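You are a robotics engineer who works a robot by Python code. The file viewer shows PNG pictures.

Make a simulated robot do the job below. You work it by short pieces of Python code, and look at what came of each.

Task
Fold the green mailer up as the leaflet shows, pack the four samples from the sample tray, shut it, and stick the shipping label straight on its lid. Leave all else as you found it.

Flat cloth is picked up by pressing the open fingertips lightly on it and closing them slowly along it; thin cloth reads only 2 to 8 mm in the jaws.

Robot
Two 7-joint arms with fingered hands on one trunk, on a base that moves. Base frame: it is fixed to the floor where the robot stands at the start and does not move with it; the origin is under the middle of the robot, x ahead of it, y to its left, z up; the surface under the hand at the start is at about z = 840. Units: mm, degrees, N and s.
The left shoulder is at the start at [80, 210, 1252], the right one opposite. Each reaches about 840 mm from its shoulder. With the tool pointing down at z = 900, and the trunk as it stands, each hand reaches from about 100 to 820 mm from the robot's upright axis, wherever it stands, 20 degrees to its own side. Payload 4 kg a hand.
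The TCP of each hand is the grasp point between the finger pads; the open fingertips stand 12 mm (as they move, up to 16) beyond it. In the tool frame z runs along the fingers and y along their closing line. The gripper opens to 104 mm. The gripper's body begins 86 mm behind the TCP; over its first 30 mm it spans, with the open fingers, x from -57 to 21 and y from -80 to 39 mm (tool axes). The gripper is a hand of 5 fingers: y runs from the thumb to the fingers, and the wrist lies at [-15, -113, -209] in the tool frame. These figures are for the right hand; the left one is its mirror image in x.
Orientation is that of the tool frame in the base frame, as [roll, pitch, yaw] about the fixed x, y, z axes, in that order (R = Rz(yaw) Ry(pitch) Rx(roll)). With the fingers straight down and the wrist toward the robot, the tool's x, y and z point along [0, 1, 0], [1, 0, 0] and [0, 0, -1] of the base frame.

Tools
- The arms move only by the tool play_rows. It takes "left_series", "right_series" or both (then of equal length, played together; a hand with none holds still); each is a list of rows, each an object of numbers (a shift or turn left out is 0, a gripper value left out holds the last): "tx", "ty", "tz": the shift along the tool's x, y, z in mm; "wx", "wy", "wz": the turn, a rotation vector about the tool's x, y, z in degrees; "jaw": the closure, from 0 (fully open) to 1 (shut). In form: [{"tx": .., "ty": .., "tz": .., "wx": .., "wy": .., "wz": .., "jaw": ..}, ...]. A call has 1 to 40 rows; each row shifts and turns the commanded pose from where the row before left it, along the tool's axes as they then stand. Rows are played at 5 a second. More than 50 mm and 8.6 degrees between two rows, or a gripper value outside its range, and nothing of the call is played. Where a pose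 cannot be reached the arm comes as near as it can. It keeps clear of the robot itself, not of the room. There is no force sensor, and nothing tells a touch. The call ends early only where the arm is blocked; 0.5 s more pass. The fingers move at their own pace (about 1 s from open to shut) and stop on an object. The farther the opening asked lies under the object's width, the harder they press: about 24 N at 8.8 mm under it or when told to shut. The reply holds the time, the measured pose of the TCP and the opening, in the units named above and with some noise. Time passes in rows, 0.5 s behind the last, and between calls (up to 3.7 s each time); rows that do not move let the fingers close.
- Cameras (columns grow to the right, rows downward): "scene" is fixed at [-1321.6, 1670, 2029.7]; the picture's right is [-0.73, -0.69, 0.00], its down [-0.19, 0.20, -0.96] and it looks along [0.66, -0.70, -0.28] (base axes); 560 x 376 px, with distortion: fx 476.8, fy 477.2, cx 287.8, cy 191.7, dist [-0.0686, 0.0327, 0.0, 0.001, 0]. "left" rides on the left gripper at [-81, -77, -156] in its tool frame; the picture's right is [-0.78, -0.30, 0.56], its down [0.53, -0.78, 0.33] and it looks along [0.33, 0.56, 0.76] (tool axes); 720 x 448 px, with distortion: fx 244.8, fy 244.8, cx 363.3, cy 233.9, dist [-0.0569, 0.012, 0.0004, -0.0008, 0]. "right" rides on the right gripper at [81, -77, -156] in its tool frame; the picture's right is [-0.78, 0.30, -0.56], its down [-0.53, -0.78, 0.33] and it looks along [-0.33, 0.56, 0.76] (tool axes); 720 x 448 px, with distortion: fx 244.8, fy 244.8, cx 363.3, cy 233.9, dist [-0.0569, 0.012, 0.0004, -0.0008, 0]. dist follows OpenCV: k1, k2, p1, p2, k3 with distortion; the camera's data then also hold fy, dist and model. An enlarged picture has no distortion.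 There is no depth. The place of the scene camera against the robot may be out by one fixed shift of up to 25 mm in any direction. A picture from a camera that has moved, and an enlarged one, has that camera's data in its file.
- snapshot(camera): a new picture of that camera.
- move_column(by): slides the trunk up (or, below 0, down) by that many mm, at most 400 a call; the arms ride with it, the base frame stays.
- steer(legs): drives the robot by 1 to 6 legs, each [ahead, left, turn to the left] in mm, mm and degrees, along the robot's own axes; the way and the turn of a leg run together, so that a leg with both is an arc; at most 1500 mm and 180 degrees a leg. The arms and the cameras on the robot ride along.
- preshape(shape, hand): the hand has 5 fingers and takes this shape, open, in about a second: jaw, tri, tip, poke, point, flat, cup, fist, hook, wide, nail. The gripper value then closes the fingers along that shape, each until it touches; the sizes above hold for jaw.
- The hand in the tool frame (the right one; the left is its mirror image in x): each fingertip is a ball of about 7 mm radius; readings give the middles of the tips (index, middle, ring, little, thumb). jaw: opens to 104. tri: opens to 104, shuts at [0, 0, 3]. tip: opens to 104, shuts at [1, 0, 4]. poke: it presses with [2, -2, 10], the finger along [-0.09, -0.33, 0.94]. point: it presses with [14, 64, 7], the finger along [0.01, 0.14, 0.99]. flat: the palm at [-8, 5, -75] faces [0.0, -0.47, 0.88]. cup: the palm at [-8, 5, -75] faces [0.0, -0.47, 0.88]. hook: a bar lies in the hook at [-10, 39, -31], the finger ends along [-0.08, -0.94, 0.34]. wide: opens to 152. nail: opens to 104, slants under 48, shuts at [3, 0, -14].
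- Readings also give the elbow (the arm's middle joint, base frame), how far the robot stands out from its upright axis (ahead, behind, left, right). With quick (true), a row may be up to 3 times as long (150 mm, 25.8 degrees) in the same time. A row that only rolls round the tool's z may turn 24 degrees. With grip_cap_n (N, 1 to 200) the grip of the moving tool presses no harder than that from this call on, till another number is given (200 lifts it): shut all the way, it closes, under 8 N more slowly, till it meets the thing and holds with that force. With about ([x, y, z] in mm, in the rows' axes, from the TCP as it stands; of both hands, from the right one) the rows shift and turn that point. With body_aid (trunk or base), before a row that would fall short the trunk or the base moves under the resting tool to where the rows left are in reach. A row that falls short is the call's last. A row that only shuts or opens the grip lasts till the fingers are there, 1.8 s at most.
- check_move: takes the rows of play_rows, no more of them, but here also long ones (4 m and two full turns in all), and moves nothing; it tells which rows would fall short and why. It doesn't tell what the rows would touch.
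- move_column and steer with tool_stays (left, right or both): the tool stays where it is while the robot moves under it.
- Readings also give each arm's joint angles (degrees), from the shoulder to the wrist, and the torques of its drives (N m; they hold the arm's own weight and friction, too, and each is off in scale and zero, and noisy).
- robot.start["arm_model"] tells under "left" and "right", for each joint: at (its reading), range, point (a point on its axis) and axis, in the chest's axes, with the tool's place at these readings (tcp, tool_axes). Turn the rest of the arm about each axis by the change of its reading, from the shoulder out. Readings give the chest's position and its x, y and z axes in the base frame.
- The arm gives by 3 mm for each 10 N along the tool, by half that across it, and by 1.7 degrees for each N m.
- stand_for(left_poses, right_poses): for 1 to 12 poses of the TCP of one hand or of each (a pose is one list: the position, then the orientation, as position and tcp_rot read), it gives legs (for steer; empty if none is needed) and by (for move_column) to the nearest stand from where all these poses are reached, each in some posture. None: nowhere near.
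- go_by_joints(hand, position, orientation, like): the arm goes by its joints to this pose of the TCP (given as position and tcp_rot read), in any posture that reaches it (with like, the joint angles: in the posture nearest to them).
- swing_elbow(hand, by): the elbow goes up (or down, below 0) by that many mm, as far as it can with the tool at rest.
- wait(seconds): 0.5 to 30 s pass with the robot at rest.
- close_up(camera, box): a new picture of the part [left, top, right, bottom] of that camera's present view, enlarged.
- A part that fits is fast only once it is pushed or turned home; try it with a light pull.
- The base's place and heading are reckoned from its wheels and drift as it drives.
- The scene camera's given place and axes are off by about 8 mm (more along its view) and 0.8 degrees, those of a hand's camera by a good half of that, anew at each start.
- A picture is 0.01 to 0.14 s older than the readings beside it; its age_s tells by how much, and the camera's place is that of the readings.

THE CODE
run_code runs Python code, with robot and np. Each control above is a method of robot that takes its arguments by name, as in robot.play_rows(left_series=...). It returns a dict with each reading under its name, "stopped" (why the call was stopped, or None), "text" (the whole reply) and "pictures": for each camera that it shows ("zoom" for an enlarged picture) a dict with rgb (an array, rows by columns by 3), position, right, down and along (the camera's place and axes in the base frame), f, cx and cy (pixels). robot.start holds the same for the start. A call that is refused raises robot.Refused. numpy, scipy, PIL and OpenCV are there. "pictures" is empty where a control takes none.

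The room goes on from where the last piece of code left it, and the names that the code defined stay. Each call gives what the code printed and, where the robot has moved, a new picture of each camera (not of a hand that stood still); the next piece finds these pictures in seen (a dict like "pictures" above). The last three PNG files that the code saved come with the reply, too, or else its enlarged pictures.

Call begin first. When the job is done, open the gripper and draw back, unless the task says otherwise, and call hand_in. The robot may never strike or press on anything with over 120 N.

Request:
begin()

```text
The code runs in /workdir/runs/start0.
time_s: 0.0
left_position: [460.9, 288.1, 1056.3]
left_tcp_rot: [180.0, 0.1, 90.0]
left_grip_width: 103.7
left_shape: jaw
left_fingertips: [[-6.4, 58.4, 3.5], [11.1, 58.9, 4.6], [27.4, 60.3, -0.2], [43.4, 57.0, -19.4], [0.5, -59.3, 2.2]]
left_joint angles: [20.4, 34.2, -2.8, 119.2, 13.3, -116.3, -7.8]
left_joint torques: [-0.17, 8.97, 0.31, 2.79, 0.11, 0.8, 0.01]
left_elbow: [223.8, 264.9, 990.2]
right_position: [476.4, -129.2, 1128.6]
right_tcp_rot: [179.9, 0.1, 90.2]
right_grip_width: 103.9
right_shape: jaw
right_fingertips: [[5.8, 58.2, 2.6], [-10.8, 59.5, 3.8], [-28.0, 59.8, -0.5], [-43.5, 56.6, -17.9], [-0.7, -58.4, 1.1]]
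right_joint angles: [-42.3, 58.5, 35.2, 114.9, -40.9, -116.8, -23.9]
right_joint torques: [0.24, 10.34, -2.88, 1.53, 0.47, 0.76, 0.17]
right_elbow: [253.8, -34.0, 1082.4]
trunk travel left (down, up): [-627.0, 213.0]
robot x, y, heading: [2.2, -1.2, -0.1]
stands out: [552.0, 270.0, 351.0, 291.0]
chest position: [12.2, 9.8, 1252.9]
chest axes: [[1.0, -0.0001, -0.0097], [0.0, 1.0, -0.008], [0.0097, 0.008, 0.9999]]
at 0 s; pictures: scene, right, left
```

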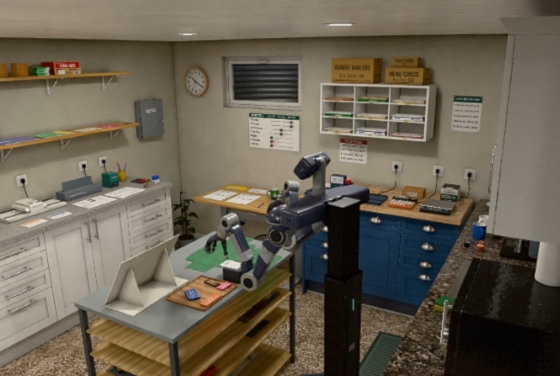

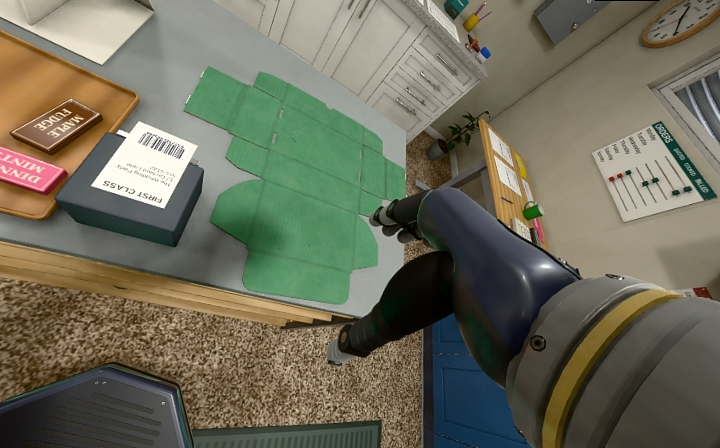

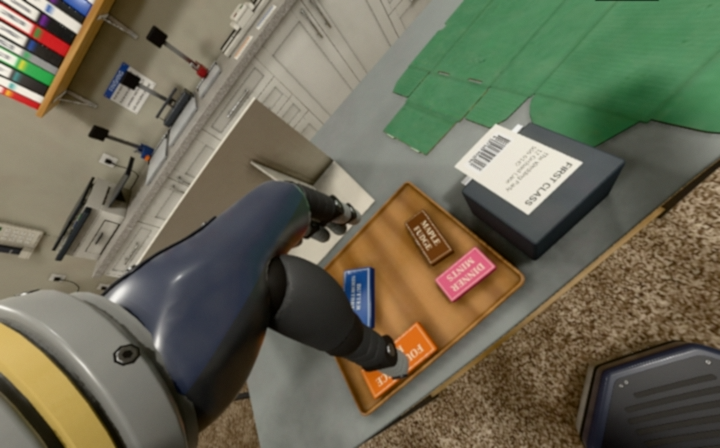

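```python
import numpy as np, cv2, json
from PIL import Image
print(robot.start.keys())
print(json.dumps(robot.start['arm_model'])[:4000])
for k,p in robot.start['pictures'].items():
    print(k,{a:(b if a!='rgb' else b.shape) for a,b in p.items()})
r=robot.close_up(camera='scene',box=[70,200,300,355])
print(r['text'])
r=robot.close_up(camera='right',box=[160,50,420,320])
r=robot.close_up(camera='left',box=[160,60,440,300])
```

```text
dict_keys(['stopped', 'text', 'time_s', 'left_position', 'left_tcp_rot', 'left_grip_width', 'left_shape', 'left_fingertips', 'left_joint angles', 'left_joint torques', 'left_elbow', 'right_position', 'right_tcp_rot', 'right_grip_width', 'right_shape', 'right_fingertips', 'right_joint angles', 'right_joint torques', 'right_elbow', 'trunk travel left (down, up)', 'robot x, y, heading', 'stands out', 'chest position', 'chest axes', 'pictures', 'arm_model'])
{"left": {"at": [20.4, 34.18, -2.76, 119.18, 13.28, -116.32, -7.81], "range": [[-107.0, 107.0], [-66.0, 124.0], [-147.0, 147.0], [2.0, 147.0], [-164.0, 164.0], [-115.0, 115.0], [-172.0, 172.0]], "point": [[67.2, 199.4, 71.4], [67.9, 200.0, 1.4], [116.0, 218.2, -72.4], [212.5, 255.9, -256.1], [236.4, 260.6, -161.1], [323.1, 282.9, 22.2], [366.3, 283.7, -32.9]], "axis": [[-0.0097, -0.008, 0.9999], [0.3486, -0.9373, -0.0041], [-0.5346, -0.2025, 0.8205], [0.3112, -0.9498, -0.0316], [-0.4253, -0.1094, -0.8984], [0.1076, -0.9917, 0.0699], [-0.6169, -0.0115, 0.787]], "slides": [false, false, false, false, false, false, false], "tcp": [440.6, 270.9, -185.1], "tool_axes": [[-0.0007, 0.9999, 0.0141], [0.9998, 0.0004, 0.019], [0.019, 0.0141, -0.9997]]}, "right": {"at": [-42.29, 58.54, 35.18, 114.86, -40.88, -116.78, -23.92], "range": [[-107.0, 107.0], [-66.0, 124.0], [-147.0, 147.0], [2.0, 147.0], [-164.0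, 164.0], [-115.0, 115.0], [-172.0, 172.0]], "point": [[67.2, -220.6, 68.1], [67.9, -220.0, -1.9], [125.1, -168.0, -47.9], [244.8, -43.7, -169.3], [262.4, -88.9, -84.1], [336.7, -165.3, 89.8], [379.9, -164.4, 34.7]], "axis": [[0.0097, 0.008, -0.9999], [0.6729, -0.7398, 0.0006], [0.636, 0.5781, -0.5112], [0.3323, -0.803, -0.4947], [0.3645, -0.3744, 0.8526], [-0.318, -0.9106, -0.2639], [0.6172, 0.0125, -0.7867]], "slides": [false, false, false, false, false, false, false], "tcp": [454.2, -147.1, -116.9], "tool_axes": [[-0.0011, 0.9999, 0.015], [0.9998, 0.0008, 0.0194], [0.0193, 0.015, -0.9997]]}}
scene {'position': array([-1321.6,  1670. ,  2029.7]), 'right': array([-0.7285, -0.685 ,  0.    ]), 'down': array([-0.1916,  0.2038, -0.9601]), 'along': array([ 0.6576, -0.6995, -0.2798]), 'f': 476.8, 'cx': 287.8, 'cy': 191.7, 'fy': 477.2, 'dist': array([-0.0686,  0.0327,  0.    ,  0.001 ,  0.    ]), 'model': 'radial', 'age_s': 0.035, 'rgb': (376, 560, 3)}
right {'position': array([ 397.8,  -47.2, 1283.8]), 'right': array([ 0.2981, -0.7741,  0.5585]), 'down': array([-0.7758, -0.5373, -0.3309]), 'along': array([ 0.5563, -0.3347, -0.7607]), 'f': 244.8, 'cx': 363.3, 'cy': 233.9, 'fy': 244.8, 'dist': array([-0.0569,  0.012 ,  0.0004, -0.0008,  0.    ]), 'model': 'radial', 'age_s': 0.03, 'rgb': (448, 720, 3)}
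left {'position': array([ 383.5,  206.8, 1210.6]), 'right': array([-0.2973, -0.7771, -0.5547]), 'down': array([-0.7766,  0.5348, -0.3332]), 'along': array([ 0.5556,  0.3317, -0.7625]), 'f': 244.8, 'cx': 363.3, 'cy': 233.9, 'fy': 244.8, 'dist': array([-0.0569,  0.012 ,  0.0004, -0.0008,  0.    ]), 'model': 'radial', 'age_s': 0.024, 'rgb': (448, 720, 3)}
2.37 times; it has an f, cx and cy of its own
at 0 s; pictures: 002_zoom.png, 003_zoom.png, 004_zoom.png
```

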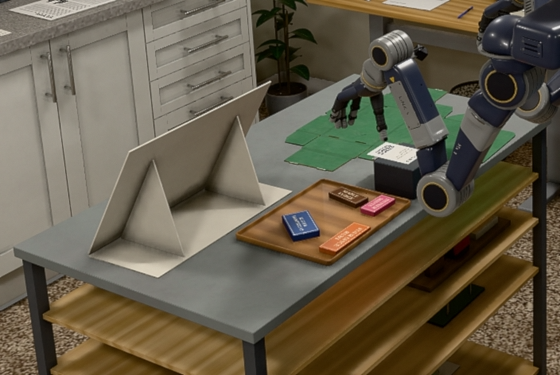

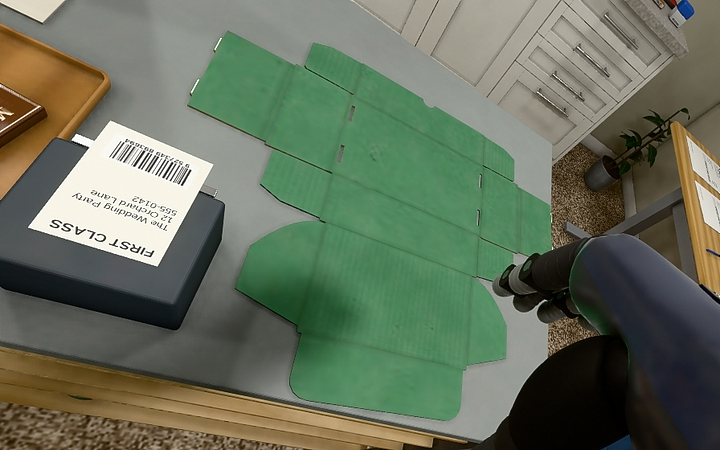

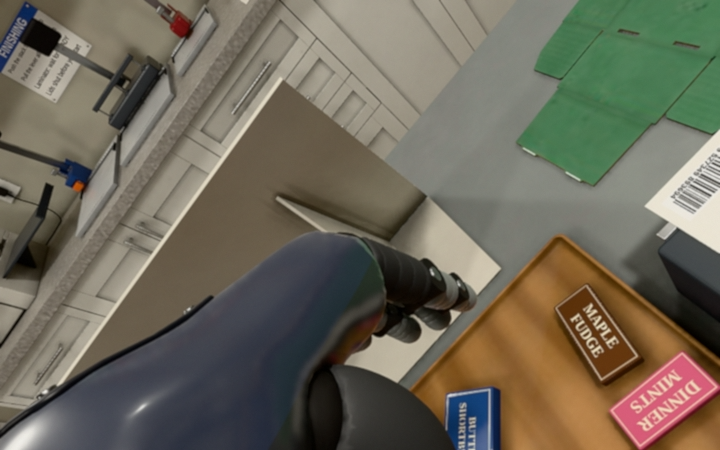

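```python
import time
from scipy.spatial.transform import Rotation as Rot
np.set_printoptions(precision=1,suppress=True,linewidth=160)
def Rm(rpy): return Rot.from_euler('xyz',rpy,degrees=True).as_matrix()
def rpy(R): return Rot.from_matrix(R).as_euler('xyz',degrees=True)
def camK(p):
    K=np.array([[p['f'],0,p['cx']],[0,p.get('fy',p['f']),p['cy']],[0,0,1.]])
    d=np.array(p.get('dist',np.zeros(5)),float)
    R=np.array([p['right'],p['down'],p['along']],float)
    return K,d,R,np.array(p['position'],float)
def ray(p,uv):
    K,d,R,c=camK(p)
    uv=np.array(uv,float).reshape(-1,1,2)
    n=cv2.undistortPointsIter(uv,K,d,None,None,(cv2.TERM_CRITERIA_COUNT|cv2.TERM_CRITERIA_EPS,50,1e-9)).reshape(-1,2)
    v=np.c_[n,np.ones(len(n))]@R
    return c,v/np.linalg.norm(v,axis=1)[:,None]
def onz(p,uv,z):
    c,v=ray(p,uv); t=(z-c[2])/v[:,2]
    return (c+v*t[:,None]).squeeze()
def proj(p,X):
    K,d,R,c=camK(p)
    X=np.array(X,float).reshape(-1,3)
    q=(X-c)@R.T
    x=q[:,0]/q[:,2];y=q[:,1]/q[:,2];r2=x*x+y*y
    k=1+d[0]*r2+d[1]*r2*r2+d[4]*r2**3
    xd=x*k+2*d[2]*x*y+d[3]*(r2+2*x*x); yd=y*k+d[2]*(r2+2*y*y)+2*d[3]*x*y
    o=np.c_[K[0,0]*xd+K[0,2],K[1,1]*yd+K[1,2]]
    o[q[:,2]<=1]=-1e4
    return o
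def tri(obs):
    A=np.zeros((3,3));b=np.zeros(3);L=[]
    for p,uv in obs:
        c,v=ray(p,uv);v=v[0];M=np.eye(3)-np.outer(v,v);A+=M;b+=M@c;L.append((M,c))
    X=np.linalg.solve(A,b)
    return X,[round(float(np.linalg.norm(M@(X-c))),1) for M,c in L]
def ortho(p,z,xr,yr,s=2.0,grid=50,name=None):
    # picture: up=+x, left=+y
    H=int((xr[1]-xr[0])*s);W=int((yr[1]-yr[0])*s)
    xs=xr[1]-(np.arange(H)+.5)/s; ys=yr[1]-(np.arange(W)+.5)/s
    X,Y=np.meshgrid(xs,ys,indexing='ij')
    uv=proj(p,np.c_[X.ravel(),Y.ravel(),np.full(X.size,z)]).reshape(H,W,2).astype(np.float32)
    im=cv2.remap(np.ascontiguousarray(p['rgb']),uv[...,0],uv[...,1],cv2.INTER_CUBIC)
    if grid:
        ov=im.copy()
        for x in range(int(np.ceil(xr[0]/grid)*grid),int(xr[1])+1,grid):
            r=int((xr[1]-x)*s);cv2.line(ov,(0,r),(W,r),(255,255,0),1)
        for y in range(int(np.ceil(yr[0]/grid)*grid),int(yr[1])+1,grid):
            c=int((yr[1]-y)*s);cv2.line(ov,(c,0),(c,H),(255,255,0),1)
        im=cv2.addWeighted(im,.75,ov,.25,0)
        for x in range(int(np.ceil(xr[0]/grid)*grid),int(xr[1])+1,grid):
            r=int((xr[1]-x)*s);cv2.putText(im,str(x),(2,r-2),0,.4,(255,255,0),1)
        for y in range(int(np.ceil(yr[0]/grid)*grid),int(yr[1])+1,grid):
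            c=int((yr[1]-y)*s);cv2.putText(im,str(y),(c+2,12),0,.4,(255,255,0),1)
    if name: Image.fromarray(im).save(name)
    return im
P0=robot.start['pictures']
ortho(P0['right'],840,(250,1000),(-650,500),s=1.0,name='o_r.png')
ortho(P0['left'],840,(250,1000),(-450,800),s=1.0,name='o_l.png')
ortho(P0['scene'],840,(150,1200),(-700,1000),s=.6,grid=100,name='o_s.png')
```

```text
at 0 s; pictures: o_r.png, o_l.png, o_s.png
```

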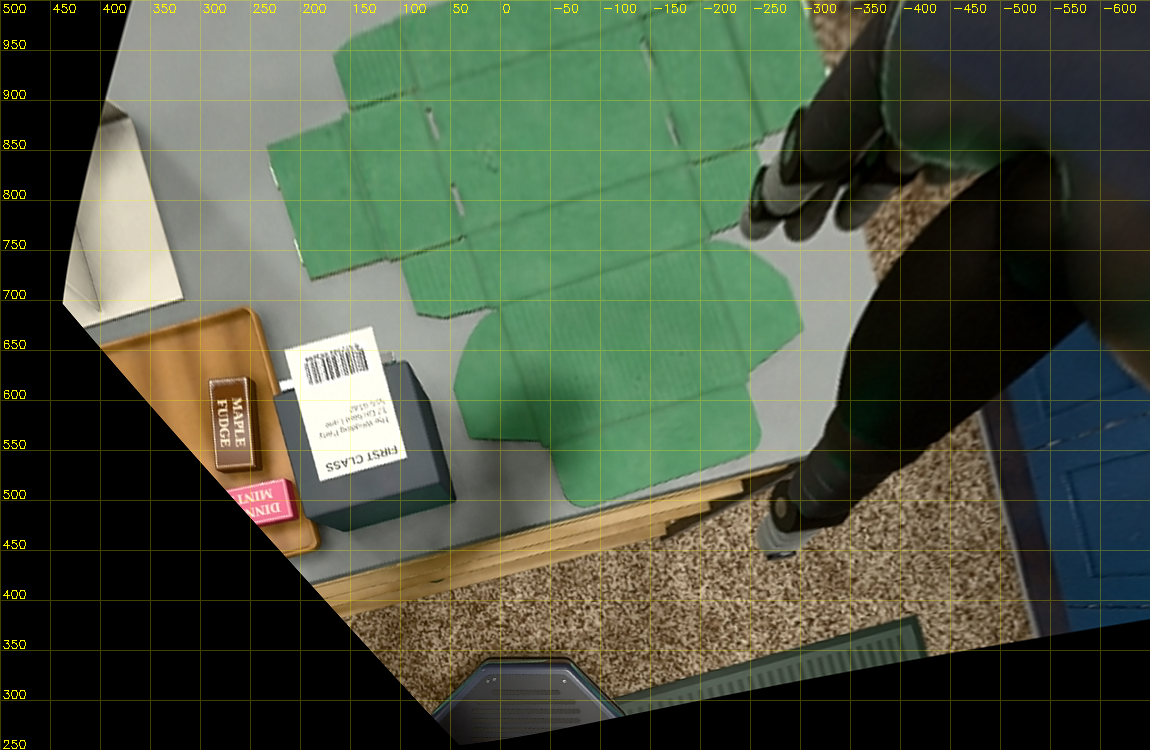

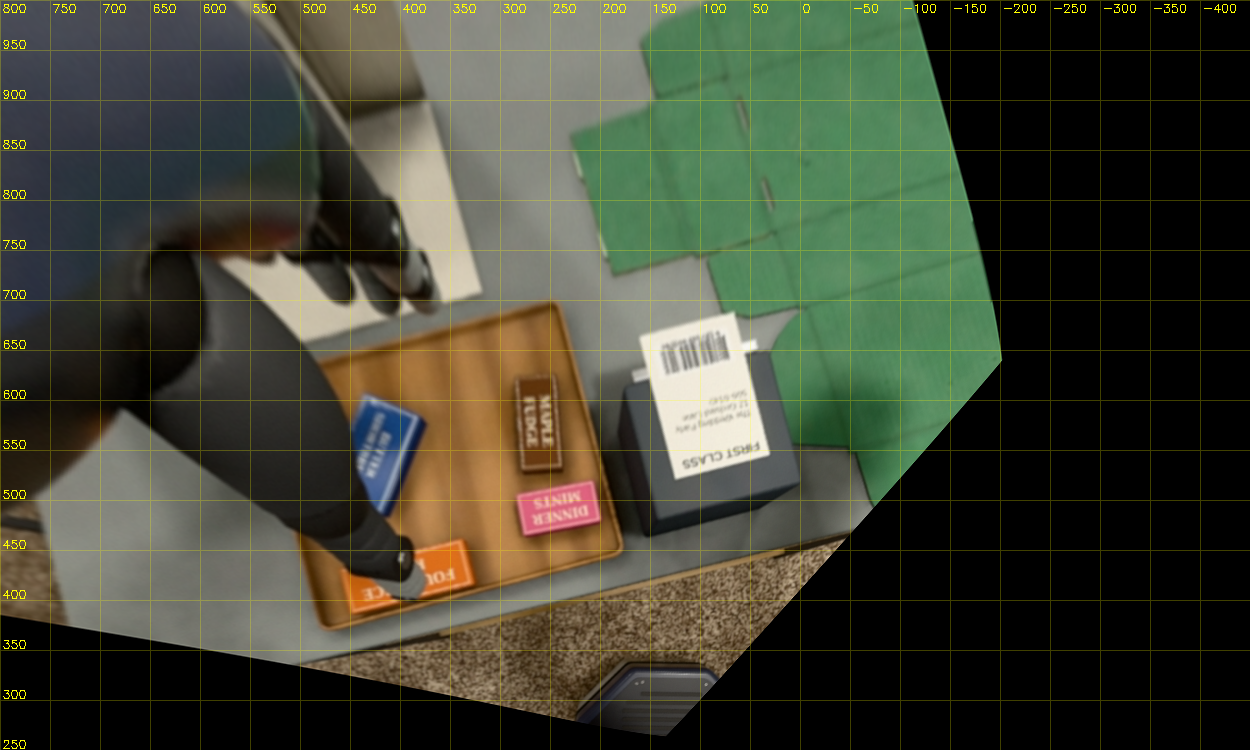

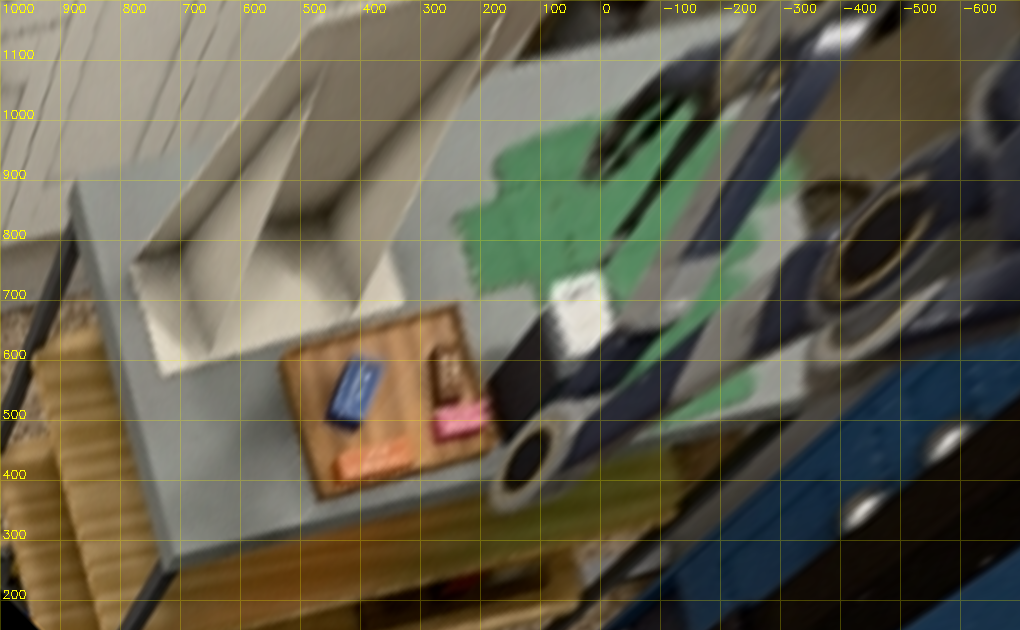

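```python
ortho(P0['scene'],0,(-1000,3000),(-2500,2000),s=.22,grid=500,name='f_s.png')
ortho(P0['right'],0,(-1000,3000),(-2500,2000),s=.22,grid=500,name='f_r.png')
im=Image.fromarray(P0['scene']['rgb']).resize((1400,940),Image.LANCZOS); im.save('s_big.png')
```

```text
at 0 s; pictures: f_s.png, f_r.png, s_big.png
```

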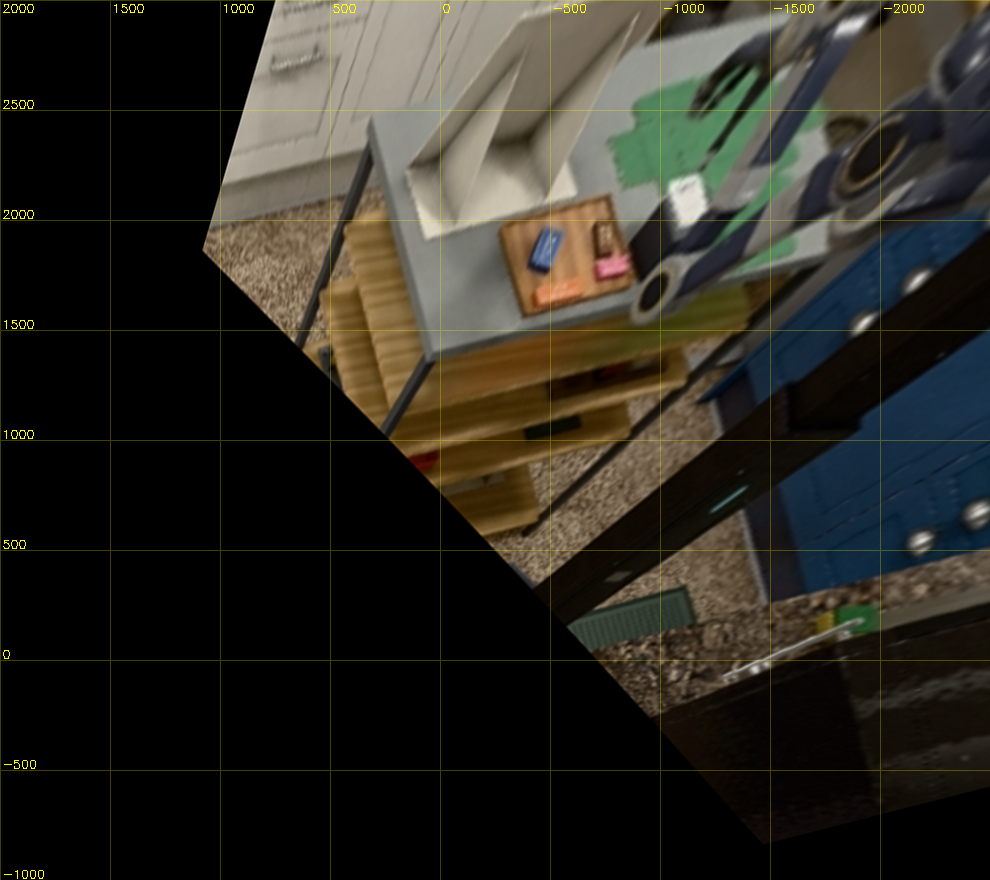

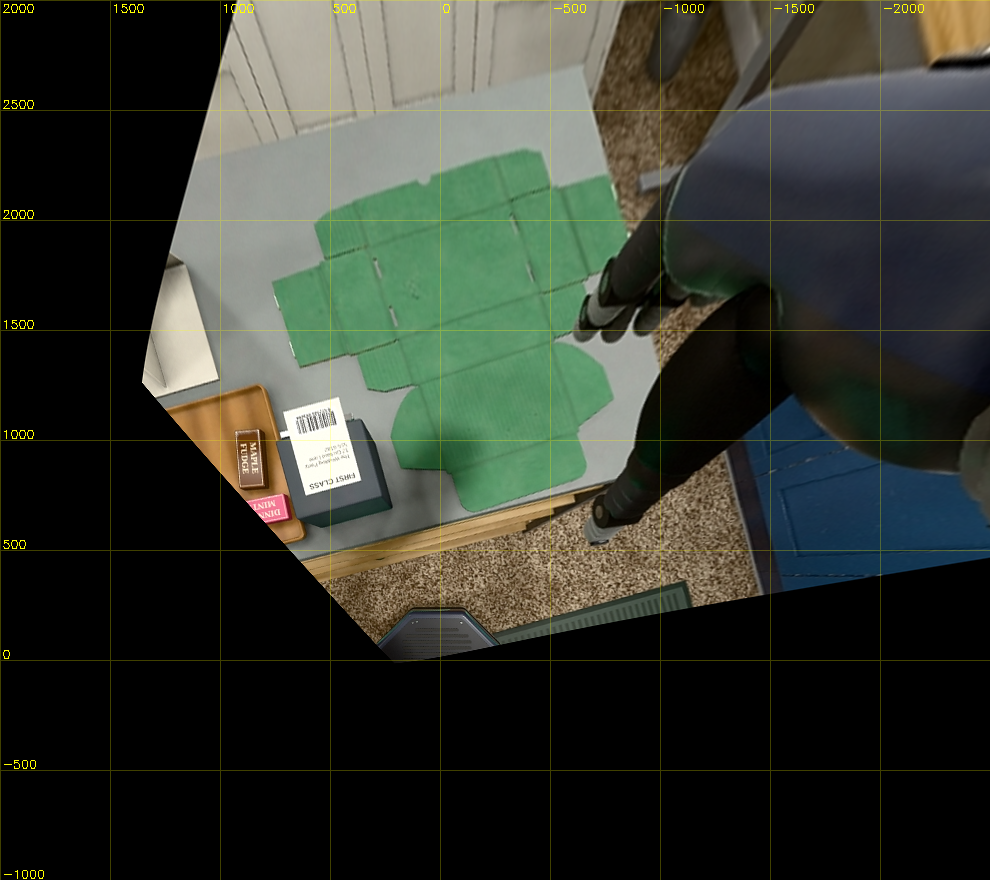

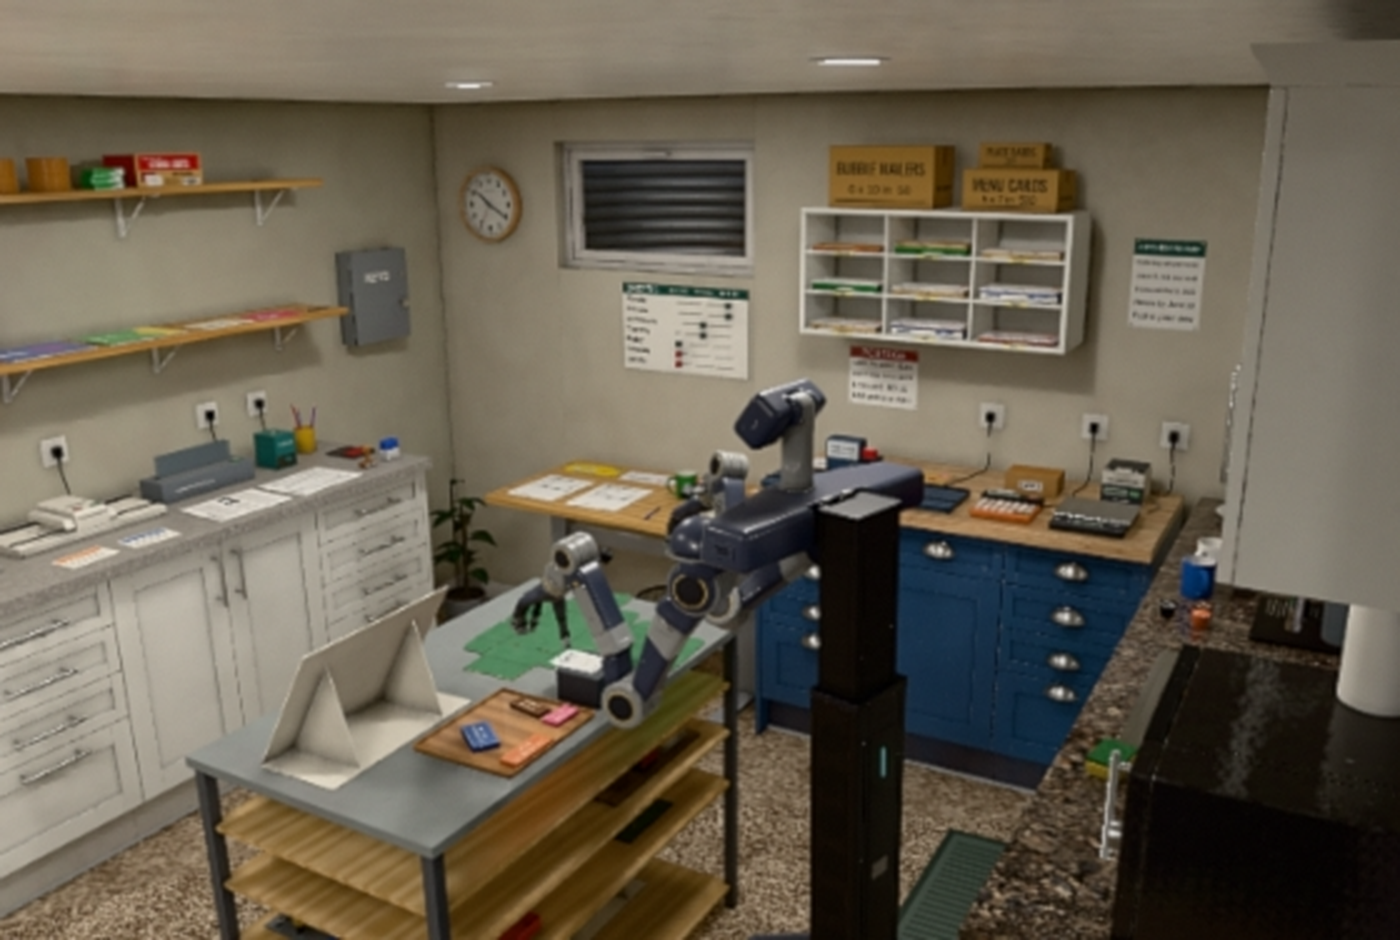

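```python
S=P0['scene']
def sc(uv,z): return onz(S,np.array(uv)/2.5,z)
n_=np.array([np.cos(np.radians(14.3)),np.sin(np.radians(14.3)),0]); l_=np.array([-n_[1],n_[0],0])
def nl(X): X=np.array(X); return np.round([X@n_,X@l_])
for nm,uv,z in [('tab nearL',(430,850),840),('tab farL',(186,758),840),('granite1',(945,935),900),('granite2',(1200,500),900),('white top1',(0,615),900),('white top2',(428,460),900),('white toe',(0,910),0),('blue toe',(1035,790),0),('blue toeL',(760,730),0),('desk',(485,498),750),('desk2',(660,530),750)]:
    X=sc(uv,z); print(nm,X,nl(X))
ortho(P0['left'],0,(-1000,3000),(-1000,3500),s=.22,grid=500,name='f_l.png')
Image.fromarray(P0['left']['rgb']).resize((1440,896),Image.LANCZOS).save('l_big.png')
```

```text
tab nearL [267.1 713.8 840. ] [435. 626.]
tab farL [889.1 875.8 840. ] [1078.  629.]
granite1 [-550.2  365.1  900. ] [-443.  490.]
granite2 [   41.  -2041.4   900. ] [ -464. -1988.]
white top1 [1810.3  942.7  900. ] [1987.  466.]
white top2 [2268.4 -615.1  900. ] [ 2046. -1156.]
white toe [1992.4 1038.9    0. ] [2187.  515.]
blue toe [  253.7 -1491.7     0. ] [ -123. -1508.]
blue toeL [ 1172.  -1191.6     0. ] [  841. -1444.]
desk [2142.4 -764.5  750. ] [ 1887. -1270.]
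desk2 [1415.4 -950.5  750. ] [ 1137. -1271.]
at 0 s; pictures: f_l.png, l_big.png
```

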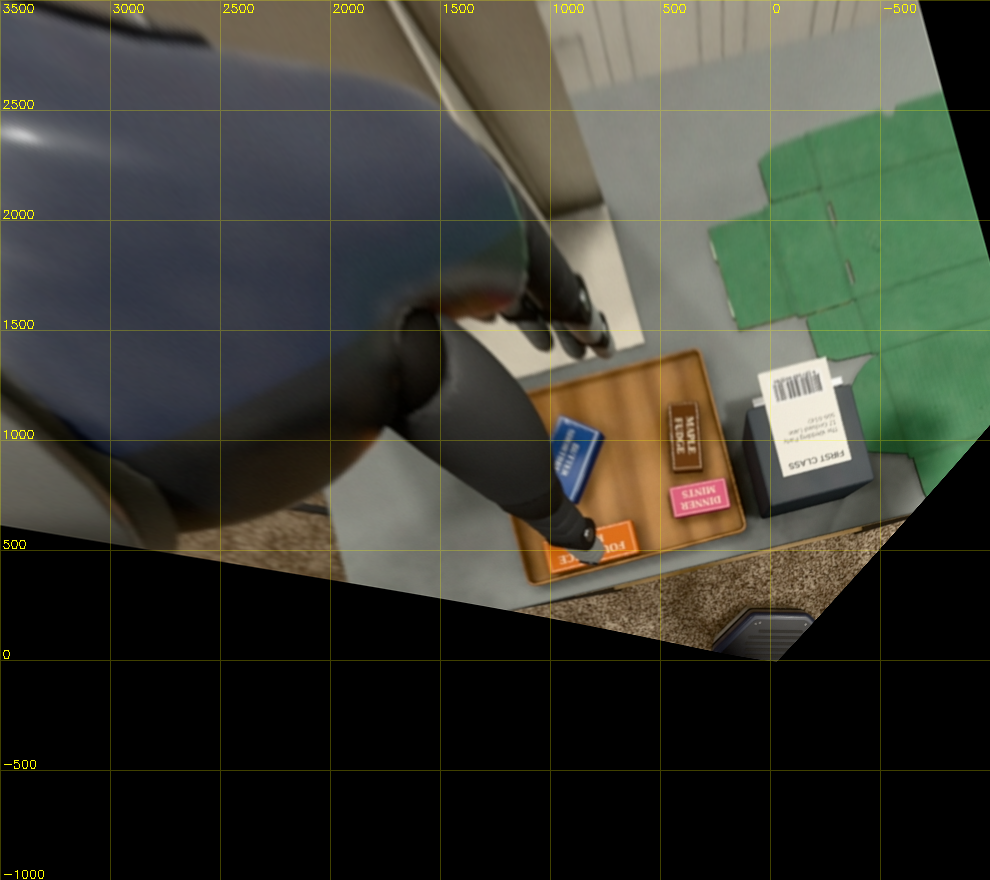

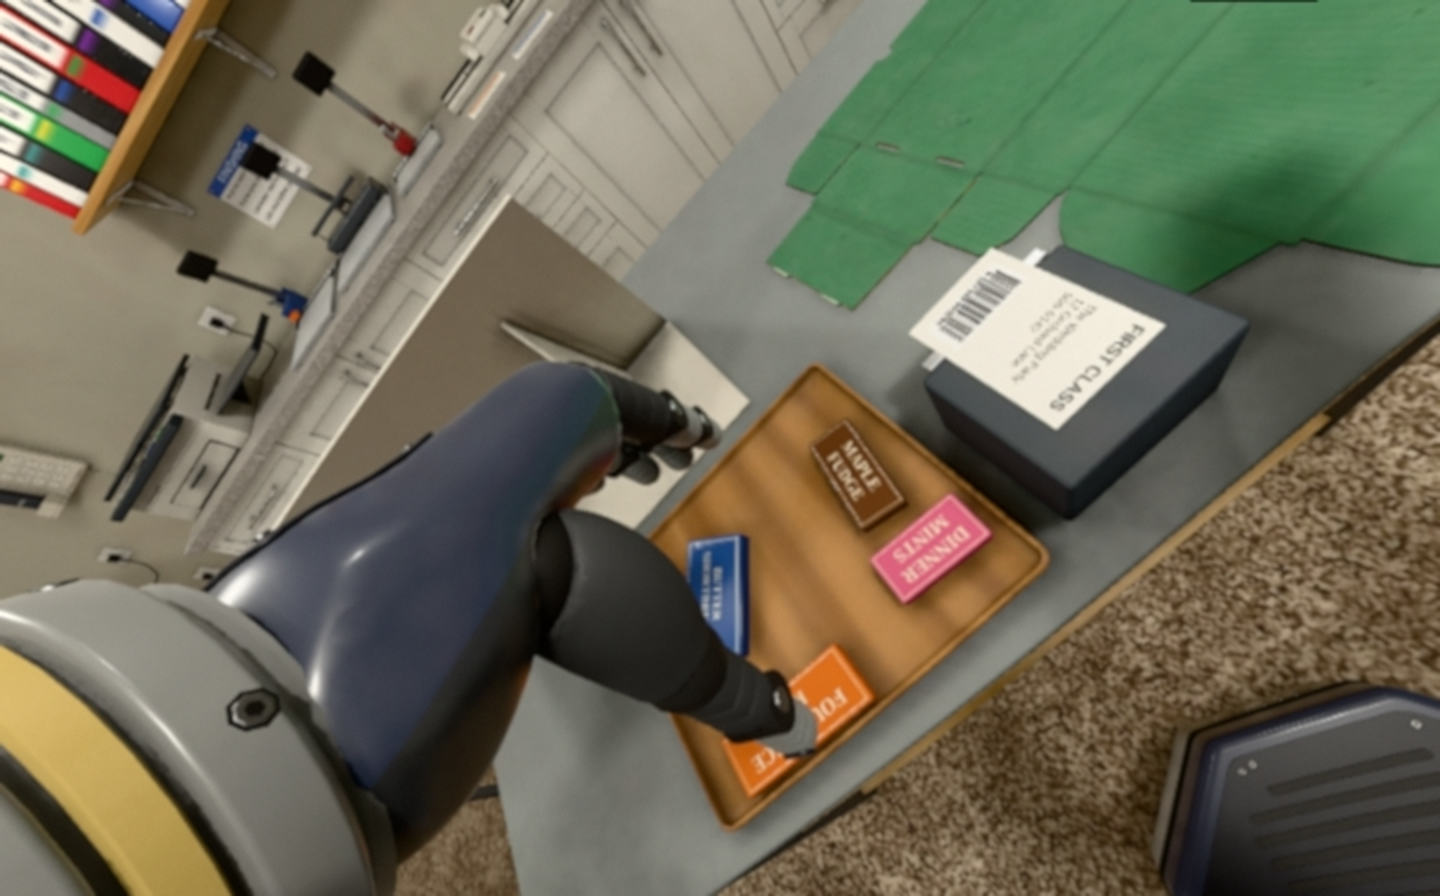

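```python
lib=r'''
from scipy.spatial.transform import Slerp
from scipy.optimize import least_squares
AM=robot.start['arm_model']
ST=dict(robot.start)
def upd(r):
    for k,v in r.items():
        if k!='pictures': ST[k]=v
    return r
def meas(h): return np.array(ST[h+'_position'],float),Rm(ST[h+'_tcp_rot'])
def chest(): return np.array(ST['chest position'],float),np.array(ST['chest axes'],float).T
_A={h:dict(at=np.array(AM[h]['at']),pt=np.array(AM[h]['point']),ax=np.array(AM[h]['axis'])/np.linalg.norm(AM[h]['axis'],axis=1)[:,None],tcp=np.array(AM[h]['tcp']),R=Rot.from_matrix(np.array(AM[h]['tool_axes']).T).as_matrix(),rng=np.array(AM[h]['range'])) for h in ('left','right')}
def _rod(a,t):
    K=np.array([[0,-a[2],a[1]],[a[2],0,-a[0]],[-a[1],a[0],0]]);return np.eye(3)+np.sin(t)*K+(1-np.cos(t))*K@K
def fk(h,q,ch=None,full=False):
    a=_A[h];cp,cR=ch if ch is not None else chest()
    R=cR.copy();t=cp.copy();pts=[];axs=[]
    for i in range(7):
        pts.append(R@a['pt'][i]+t);axs.append(R@a['ax'][i])
        Ri=_rod(a['ax'][i],np.radians(q[i]-a['at'][i]))
        t=t+R@(a['pt'][i]-Ri@a['pt'][i]);R=R@Ri
    p=R@a['tcp']+t;Rt=R@a['R']
    return (p,Rt,np.array(pts),np.array(axs)) if full else (p,Rt)
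def ik(h,p,R,q0=None,ch=None,it=60,marg=2,center=0.0):
    a=_A[h];q=np.array(ST[h+'_joint angles'] if q0 is None else q0,float)
    lo=a['rng'][:,0]+marg;hi=a['rng'][:,1]-marg;q=np.clip(q,lo,hi)
    for k in range(it):
        pp,RR,pts,axs=fk(h,q,ch,True)
        e=np.r_[p-pp,200*Rot.from_matrix(R@RR.T).as_rotvec()]
        if np.linalg.norm(e)<.2 and (center==0 or k>25): break
        J=np.r_[np.cross(axs,pp-pts).T,200*axs.T]
        free=np.ones(7,bool)
        for _ in range(3):
            Jf=J*free
            Ji=Jf.T@np.linalg.inv(Jf@Jf.T+25*np.eye(6))
            dq=np.degrees(Ji@e)
            if center and k<22:
                m=(q-(lo+hi)/2)/((hi-lo)/2); dq+=(np.eye(7)-Ji@Jf)@(-center*m**3*free)
            b=((q<=lo+1e-6)&(dq<0))|((q>=hi-1e-6)&(dq>0))
            if not (b&free).any(): break
            free&=~b
        dq*=free;dq*=min(1,15/max(1e-9,abs(dq).max()));q=np.clip(q+dq,lo,hi)
    pp,RR=fk(h,q,ch)
    return q,float(np.linalg.norm(np.r_[p-pp,200*Rot.from_matrix(R@RR.T).as_rotvec()]))
CMD={h:meas(h) for h in ('left','right')}
def sync(*hs):
    for h in (hs or ('left','right')): CMD[h]=meas(h)
def ang(Ra,Rb): return np.degrees(np.linalg.norm(Rot.from_matrix(Ra.T@Rb).as_rotvec()))
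def interp(a,b,t):
    return a[0]+(b[0]-a[0])*t, a[1]@Rot.from_rotvec(Rot.from_matrix(a[1].T@b[1]).as_rotvec()*t).as_matrix()
def mkrow(a,b,jaw=None):
    t=a[1].T@(b[0]-a[0]);w=np.degrees(Rot.from_matrix(a[1].T@b[1]).as_rotvec())
    r=dict(zip(('tx','ty','tz','wx','wy','wz'),[round(float(x),4) for x in np.r_[t,w]]))
    if jaw is not None: r['jaw']=float(jaw)
    return r
def show(hs=('left','right')):
    for h in hs:
        p,R=meas(h);c=CMD[h]
        print(h,'p',p,'rpy',np.array(ST[h+'_tcp_rot']),'err',p-c[0],round(ang(R,c[1]),1),'w',ST[h+'_grip_width'],'q',np.round(ST[h+'_joint angles']))
def plan(left=None,right=None,step=30,rstep=7):
    W={h:w for h,w in (('left',left),('right',right)) if w is not None}
    for h in W:
        if isinstance(W[h],tuple): W[h]=[W[h]]
    N=max(len(w) for w in W.values());cur={h:CMD[h] for h in W};out={h:[] for h in W}
    for i in range(N):
        tg={h:(W[h][min(i,len(W[h])-1)]) for h in W}
        tp={h:(np.array(tg[h][0],float),np.array(tg[h][1],float)) for h in W}
        n=max([1]+[int(np.ceil(max(np.linalg.norm(tp[h][0]-cur[h][0])/step,ang(tp[h][1],cur[h][1])/rstep)-1e-6)) for h in W])
        for h in W:
            for k in range(1,n+1):
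                out[h].append((interp(cur[h],tp[h],k/n),tg[h][2] if len(tg[h])>2 else None))
            cur[h]=tp[h]
    return out
def torows(out,i0=0,i1=None):
    kw={}
    for h,L in out.items():
        prev=CMD[h] if i0==0 else L[i0-1][0];rows=[]
        for P,j in L[i0:i1]:
            rows.append(mkrow(prev,P,j));prev=P
        kw[h+'_series']=rows
    return kw
def go(left=None,right=None,step=30,rstep=7,quiet=False,**opt):
    out=plan(left,right,step,rstep);N=len(next(iter(out.values())))
    for i0 in range(0,N,40):
        r=upd(robot.play_rows(**torows(out,i0,i0+40),**opt))
        for h in out: CMD[h]=out[h][min(N,i0+40)-1][0]
        head=r['text'].split('time_s')[0].strip()
        if r['stopped'] or 'short' in r['text']:
            print('!! STOP',r['stopped'],'|',head);show(out.keys());sync(*out.keys());r['bad']=True;return r
        if head and not quiet: print(head)
    if not quiet: show(out.keys())
    r['bad']=False
    return r
def chk(left=None,right=None,step=45,rstep=8):
    out=plan(left,right,step,rstep);N=len(next(iter(out.values())))
    if N>40: out=plan(left,right,4000,170)
    r=robot.check_move(**torows(out));print(r['text']);return r
def snap(c): return robot.snapshot(camera=c)['pictures'][c]
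def zoom(c,box): return robot.close_up(camera=c,box=[int(b) for b in box])['pictures']['zoom']
def RX(a): return Rot.from_euler('x',a,degrees=True).as_matrix()
def RY(a): return Rot.from_euler('y',a,degrees=True).as_matrix()
def RZ(a): return Rot.from_euler('z',a,degrees=True).as_matrix()
DOWN=np.array([[0,1,0],[1,0,0],[0,0,-1.]]).T
'''
exec(lib)
for h in ('left','right'):
    p,R,pts,axs=fk(h,ST[h+'_joint angles'],None,True);print(p,rpy(R),meas(h)[0]);print(pts); print('tool frame joint pts',(pts-p)@R); print((axs@R).round(2).tolist())
r=go(left=(np.array([420,330,1230.]),RZ(50)@DOWN@RX(-15)))
print(r['text'])
```

```text
[ 451.1  279.  1061.6] [179.4  -0.4  90. ] [ 460.9  288.1 1056.3]
[[  80.1  209.8 1322. ]
 [  80.1  209.8 1252. ]
 [ 127.5  227.4 1177.7]
 [ 222.3  263.7  992.8]
 [ 247.1  269.1 1087.5]
 [ 335.5  292.7 1269.8]
 [ 378.2  293.  1214.3]]
tool frame joint pts [[ -67.6 -368.4 -264.7]
 [ -68.  -369.1 -194.7]
 [ -50.9 -322.4 -119.7]
 [ -15.8 -229.5   66.4]
 [  -9.8 -203.8  -28. ]
 [  15.  -113.5 -209.3]
 [  15.   -71.4 -153.4]]
[[0.01, 0.01, -1.0], [-0.94, 0.35, -0.0], [-0.19, -0.52, -0.83], [-0.95, 0.31, 0.02], [-0.12, -0.44, 0.89], [-0.99, 0.11, -0.08], [0.0, -0.6, -0.8]]
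[ 465.  -138.4 1132.5] [179.5  -0.4  90. ] [ 476.4 -129.2 1128.6]
[[  80.1 -210.3 1322.1]
 [  80.1 -210.2 1252.1]
 [ 136.8 -158.6 1205.1]
 [ 255.2  -35.3 1081.4]
 [ 273.7  -79.8 1166.8]
 [ 349.6 -154.9 1340.6]
 [ 392.3 -154.5 1285. ]]
tool frame joint pts [[ -70.4 -383.3 -193.6]
 [ -70.9 -383.9 -123.6]
 [ -19.6 -327.6  -75.7]
 [ 102.7 -210.3   49.9]
 [  58.8 -191.1  -35.6]
 [ -15.  -113.5 -209.2]
 [ -14.9  -71.4 -153.2]]
[[-0.01, -0.01, 1.0], [-0.74, 0.67, 0.0], [0.57, 0.63, 0.53], [-0.81, 0.32, 0.49], [-0.36, 0.38, -0.85], [-0.91, -0.32, 0.24], [0.0, 0.6, 0.8]]
!! STOP None | 
left p [ 421.9  326.1 1205.4] rpy [166.9  -0.7 133.3] err [  1.9  -3.9 -24.6] 7.0 w 103.7 q [  65.  101.  -59.  124.   63. -118.   87.]
time_s: 2.9
left_position: [421.9, 326.1, 1205.4]
left_tcp_rot: [166.9, -0.7, 133.3]
left_grip_width: 103.7
left_shape: jaw
left_fingertips: [[-6.4, 58.4, 3.5], [11.1, 58.9, 4.6], [27.4, 60.3, -0.2], [43.4, 57.0, -19.4], [0.5, -59.3, 2.2]]
left_joint angles: [64.9, 100.7, -58.9, 124.5, 62.9, -117.5, 87.3]
left_joint torques: [-0.16, 9.21, 3.88, -2.7, -0.88, -2.63, -0.03]
left_elbow: [190.3, 488.3, 1301.9]
left hand out of reach, approached as far as the arm can: row 8 (row 8: the arm would meet the robot's body; short by 23.0 mm and 7.0 degrees)
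right_position: [474.9, -127.5, 1129.9]
right_tcp_rot: [179.9, 0.1, 90.1]
right_grip_width: 103.9
right_shape: jaw
right_fingertips: [[5.8, 58.2, 2.6], [-10.8, 59.5, 3.8], [-28.0, 59.8, -0.5], [-43.5, 56.6, -17.9], [-0.7, -58.4, 1.1]]
right_joint angles: [-42.7, 57.5, 35.8, 115.2, -40.3, -116.1, -23.6]
right_joint torques: [0.17, 10.82, -2.88, 1.6, 0.41, 0.71, 0.14]
right_elbow: [251.4, -36.9, 1081.3]
left joints allow a turn about the tool's z of: [160.0, 0.0]
trunk travel left (down, up): [-627.0, 213.0]
robot x, y, heading: [2.2, -1.2, -0.1]
stands out: [552.0, 270.0, 562.0, 291.0]
chest position: [12.8, 9.6, 1257.1]
chest axes: [[1.0, -0.0001, -0.0092], [0.0, 1.0, -0.0083], [0.0092, 0.0083, 0.9999]]
at 3 s; pictures: scene, left
```

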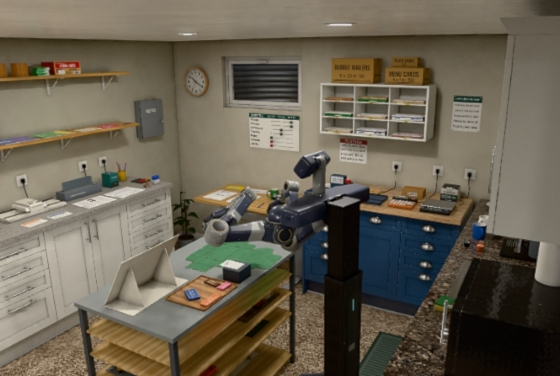

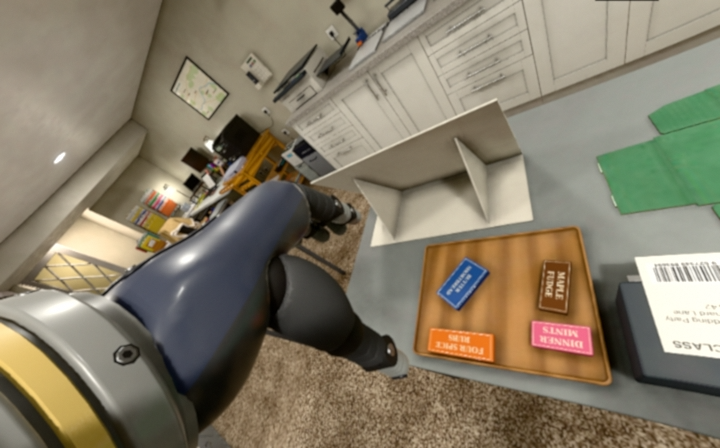

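```python
p=seen['left']
ortho(p,0,(-1000,3000),(-500,3500),s=.25,grid=500,name='f_l.png')
z=zoom('left',[130,80,430,340])
r=go(left=(np.array([440,400,1200.]),RZ(95)@DOWN@RX(25)))
```

```text
!! STOP None | 
left p [ 424.2  327.2 1205.2] rpy [168.   -0.1 135.3] err [-15.8 -72.8   5.2] 61.3 w 103.7 q [  65.  102.  -59.  123.   64. -118.   89.]
at 4 s; pictures: scene, f_l.png
```

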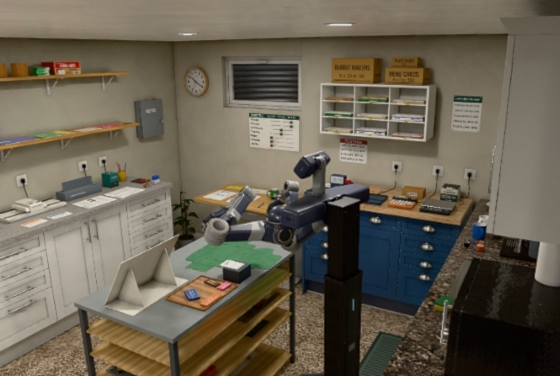

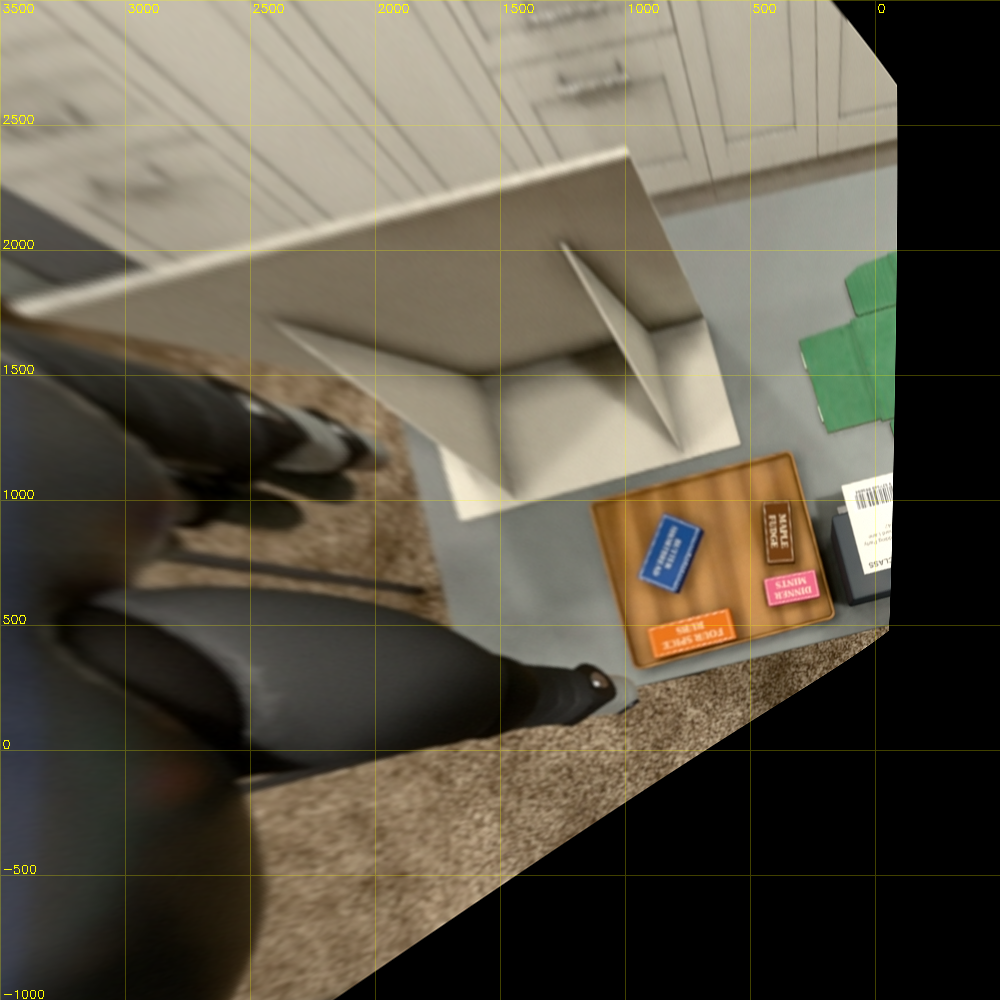

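```python
r=go(left=[(np.array([460,330,1180.]),RZ(30)@DOWN@RX(-30)),(np.array([300,650,1150.]),RZ(95)@DOWN@RX(-10))])
p=snap('left')
ortho(p,0,(-1000,3000),(-500,3500),s=.25,grid=500,name='f_l.png')
```

```text
left p [ 298.6  649.9 1152.3] rpy [ 170.2    0.  -175.1] err [-1.4 -0.1  2.3] 0.2 w 103.7 q [ 103.   92.  -75.  100.   47. -101.   81.]
at 7 s; pictures: scene, left, f_l.png
```

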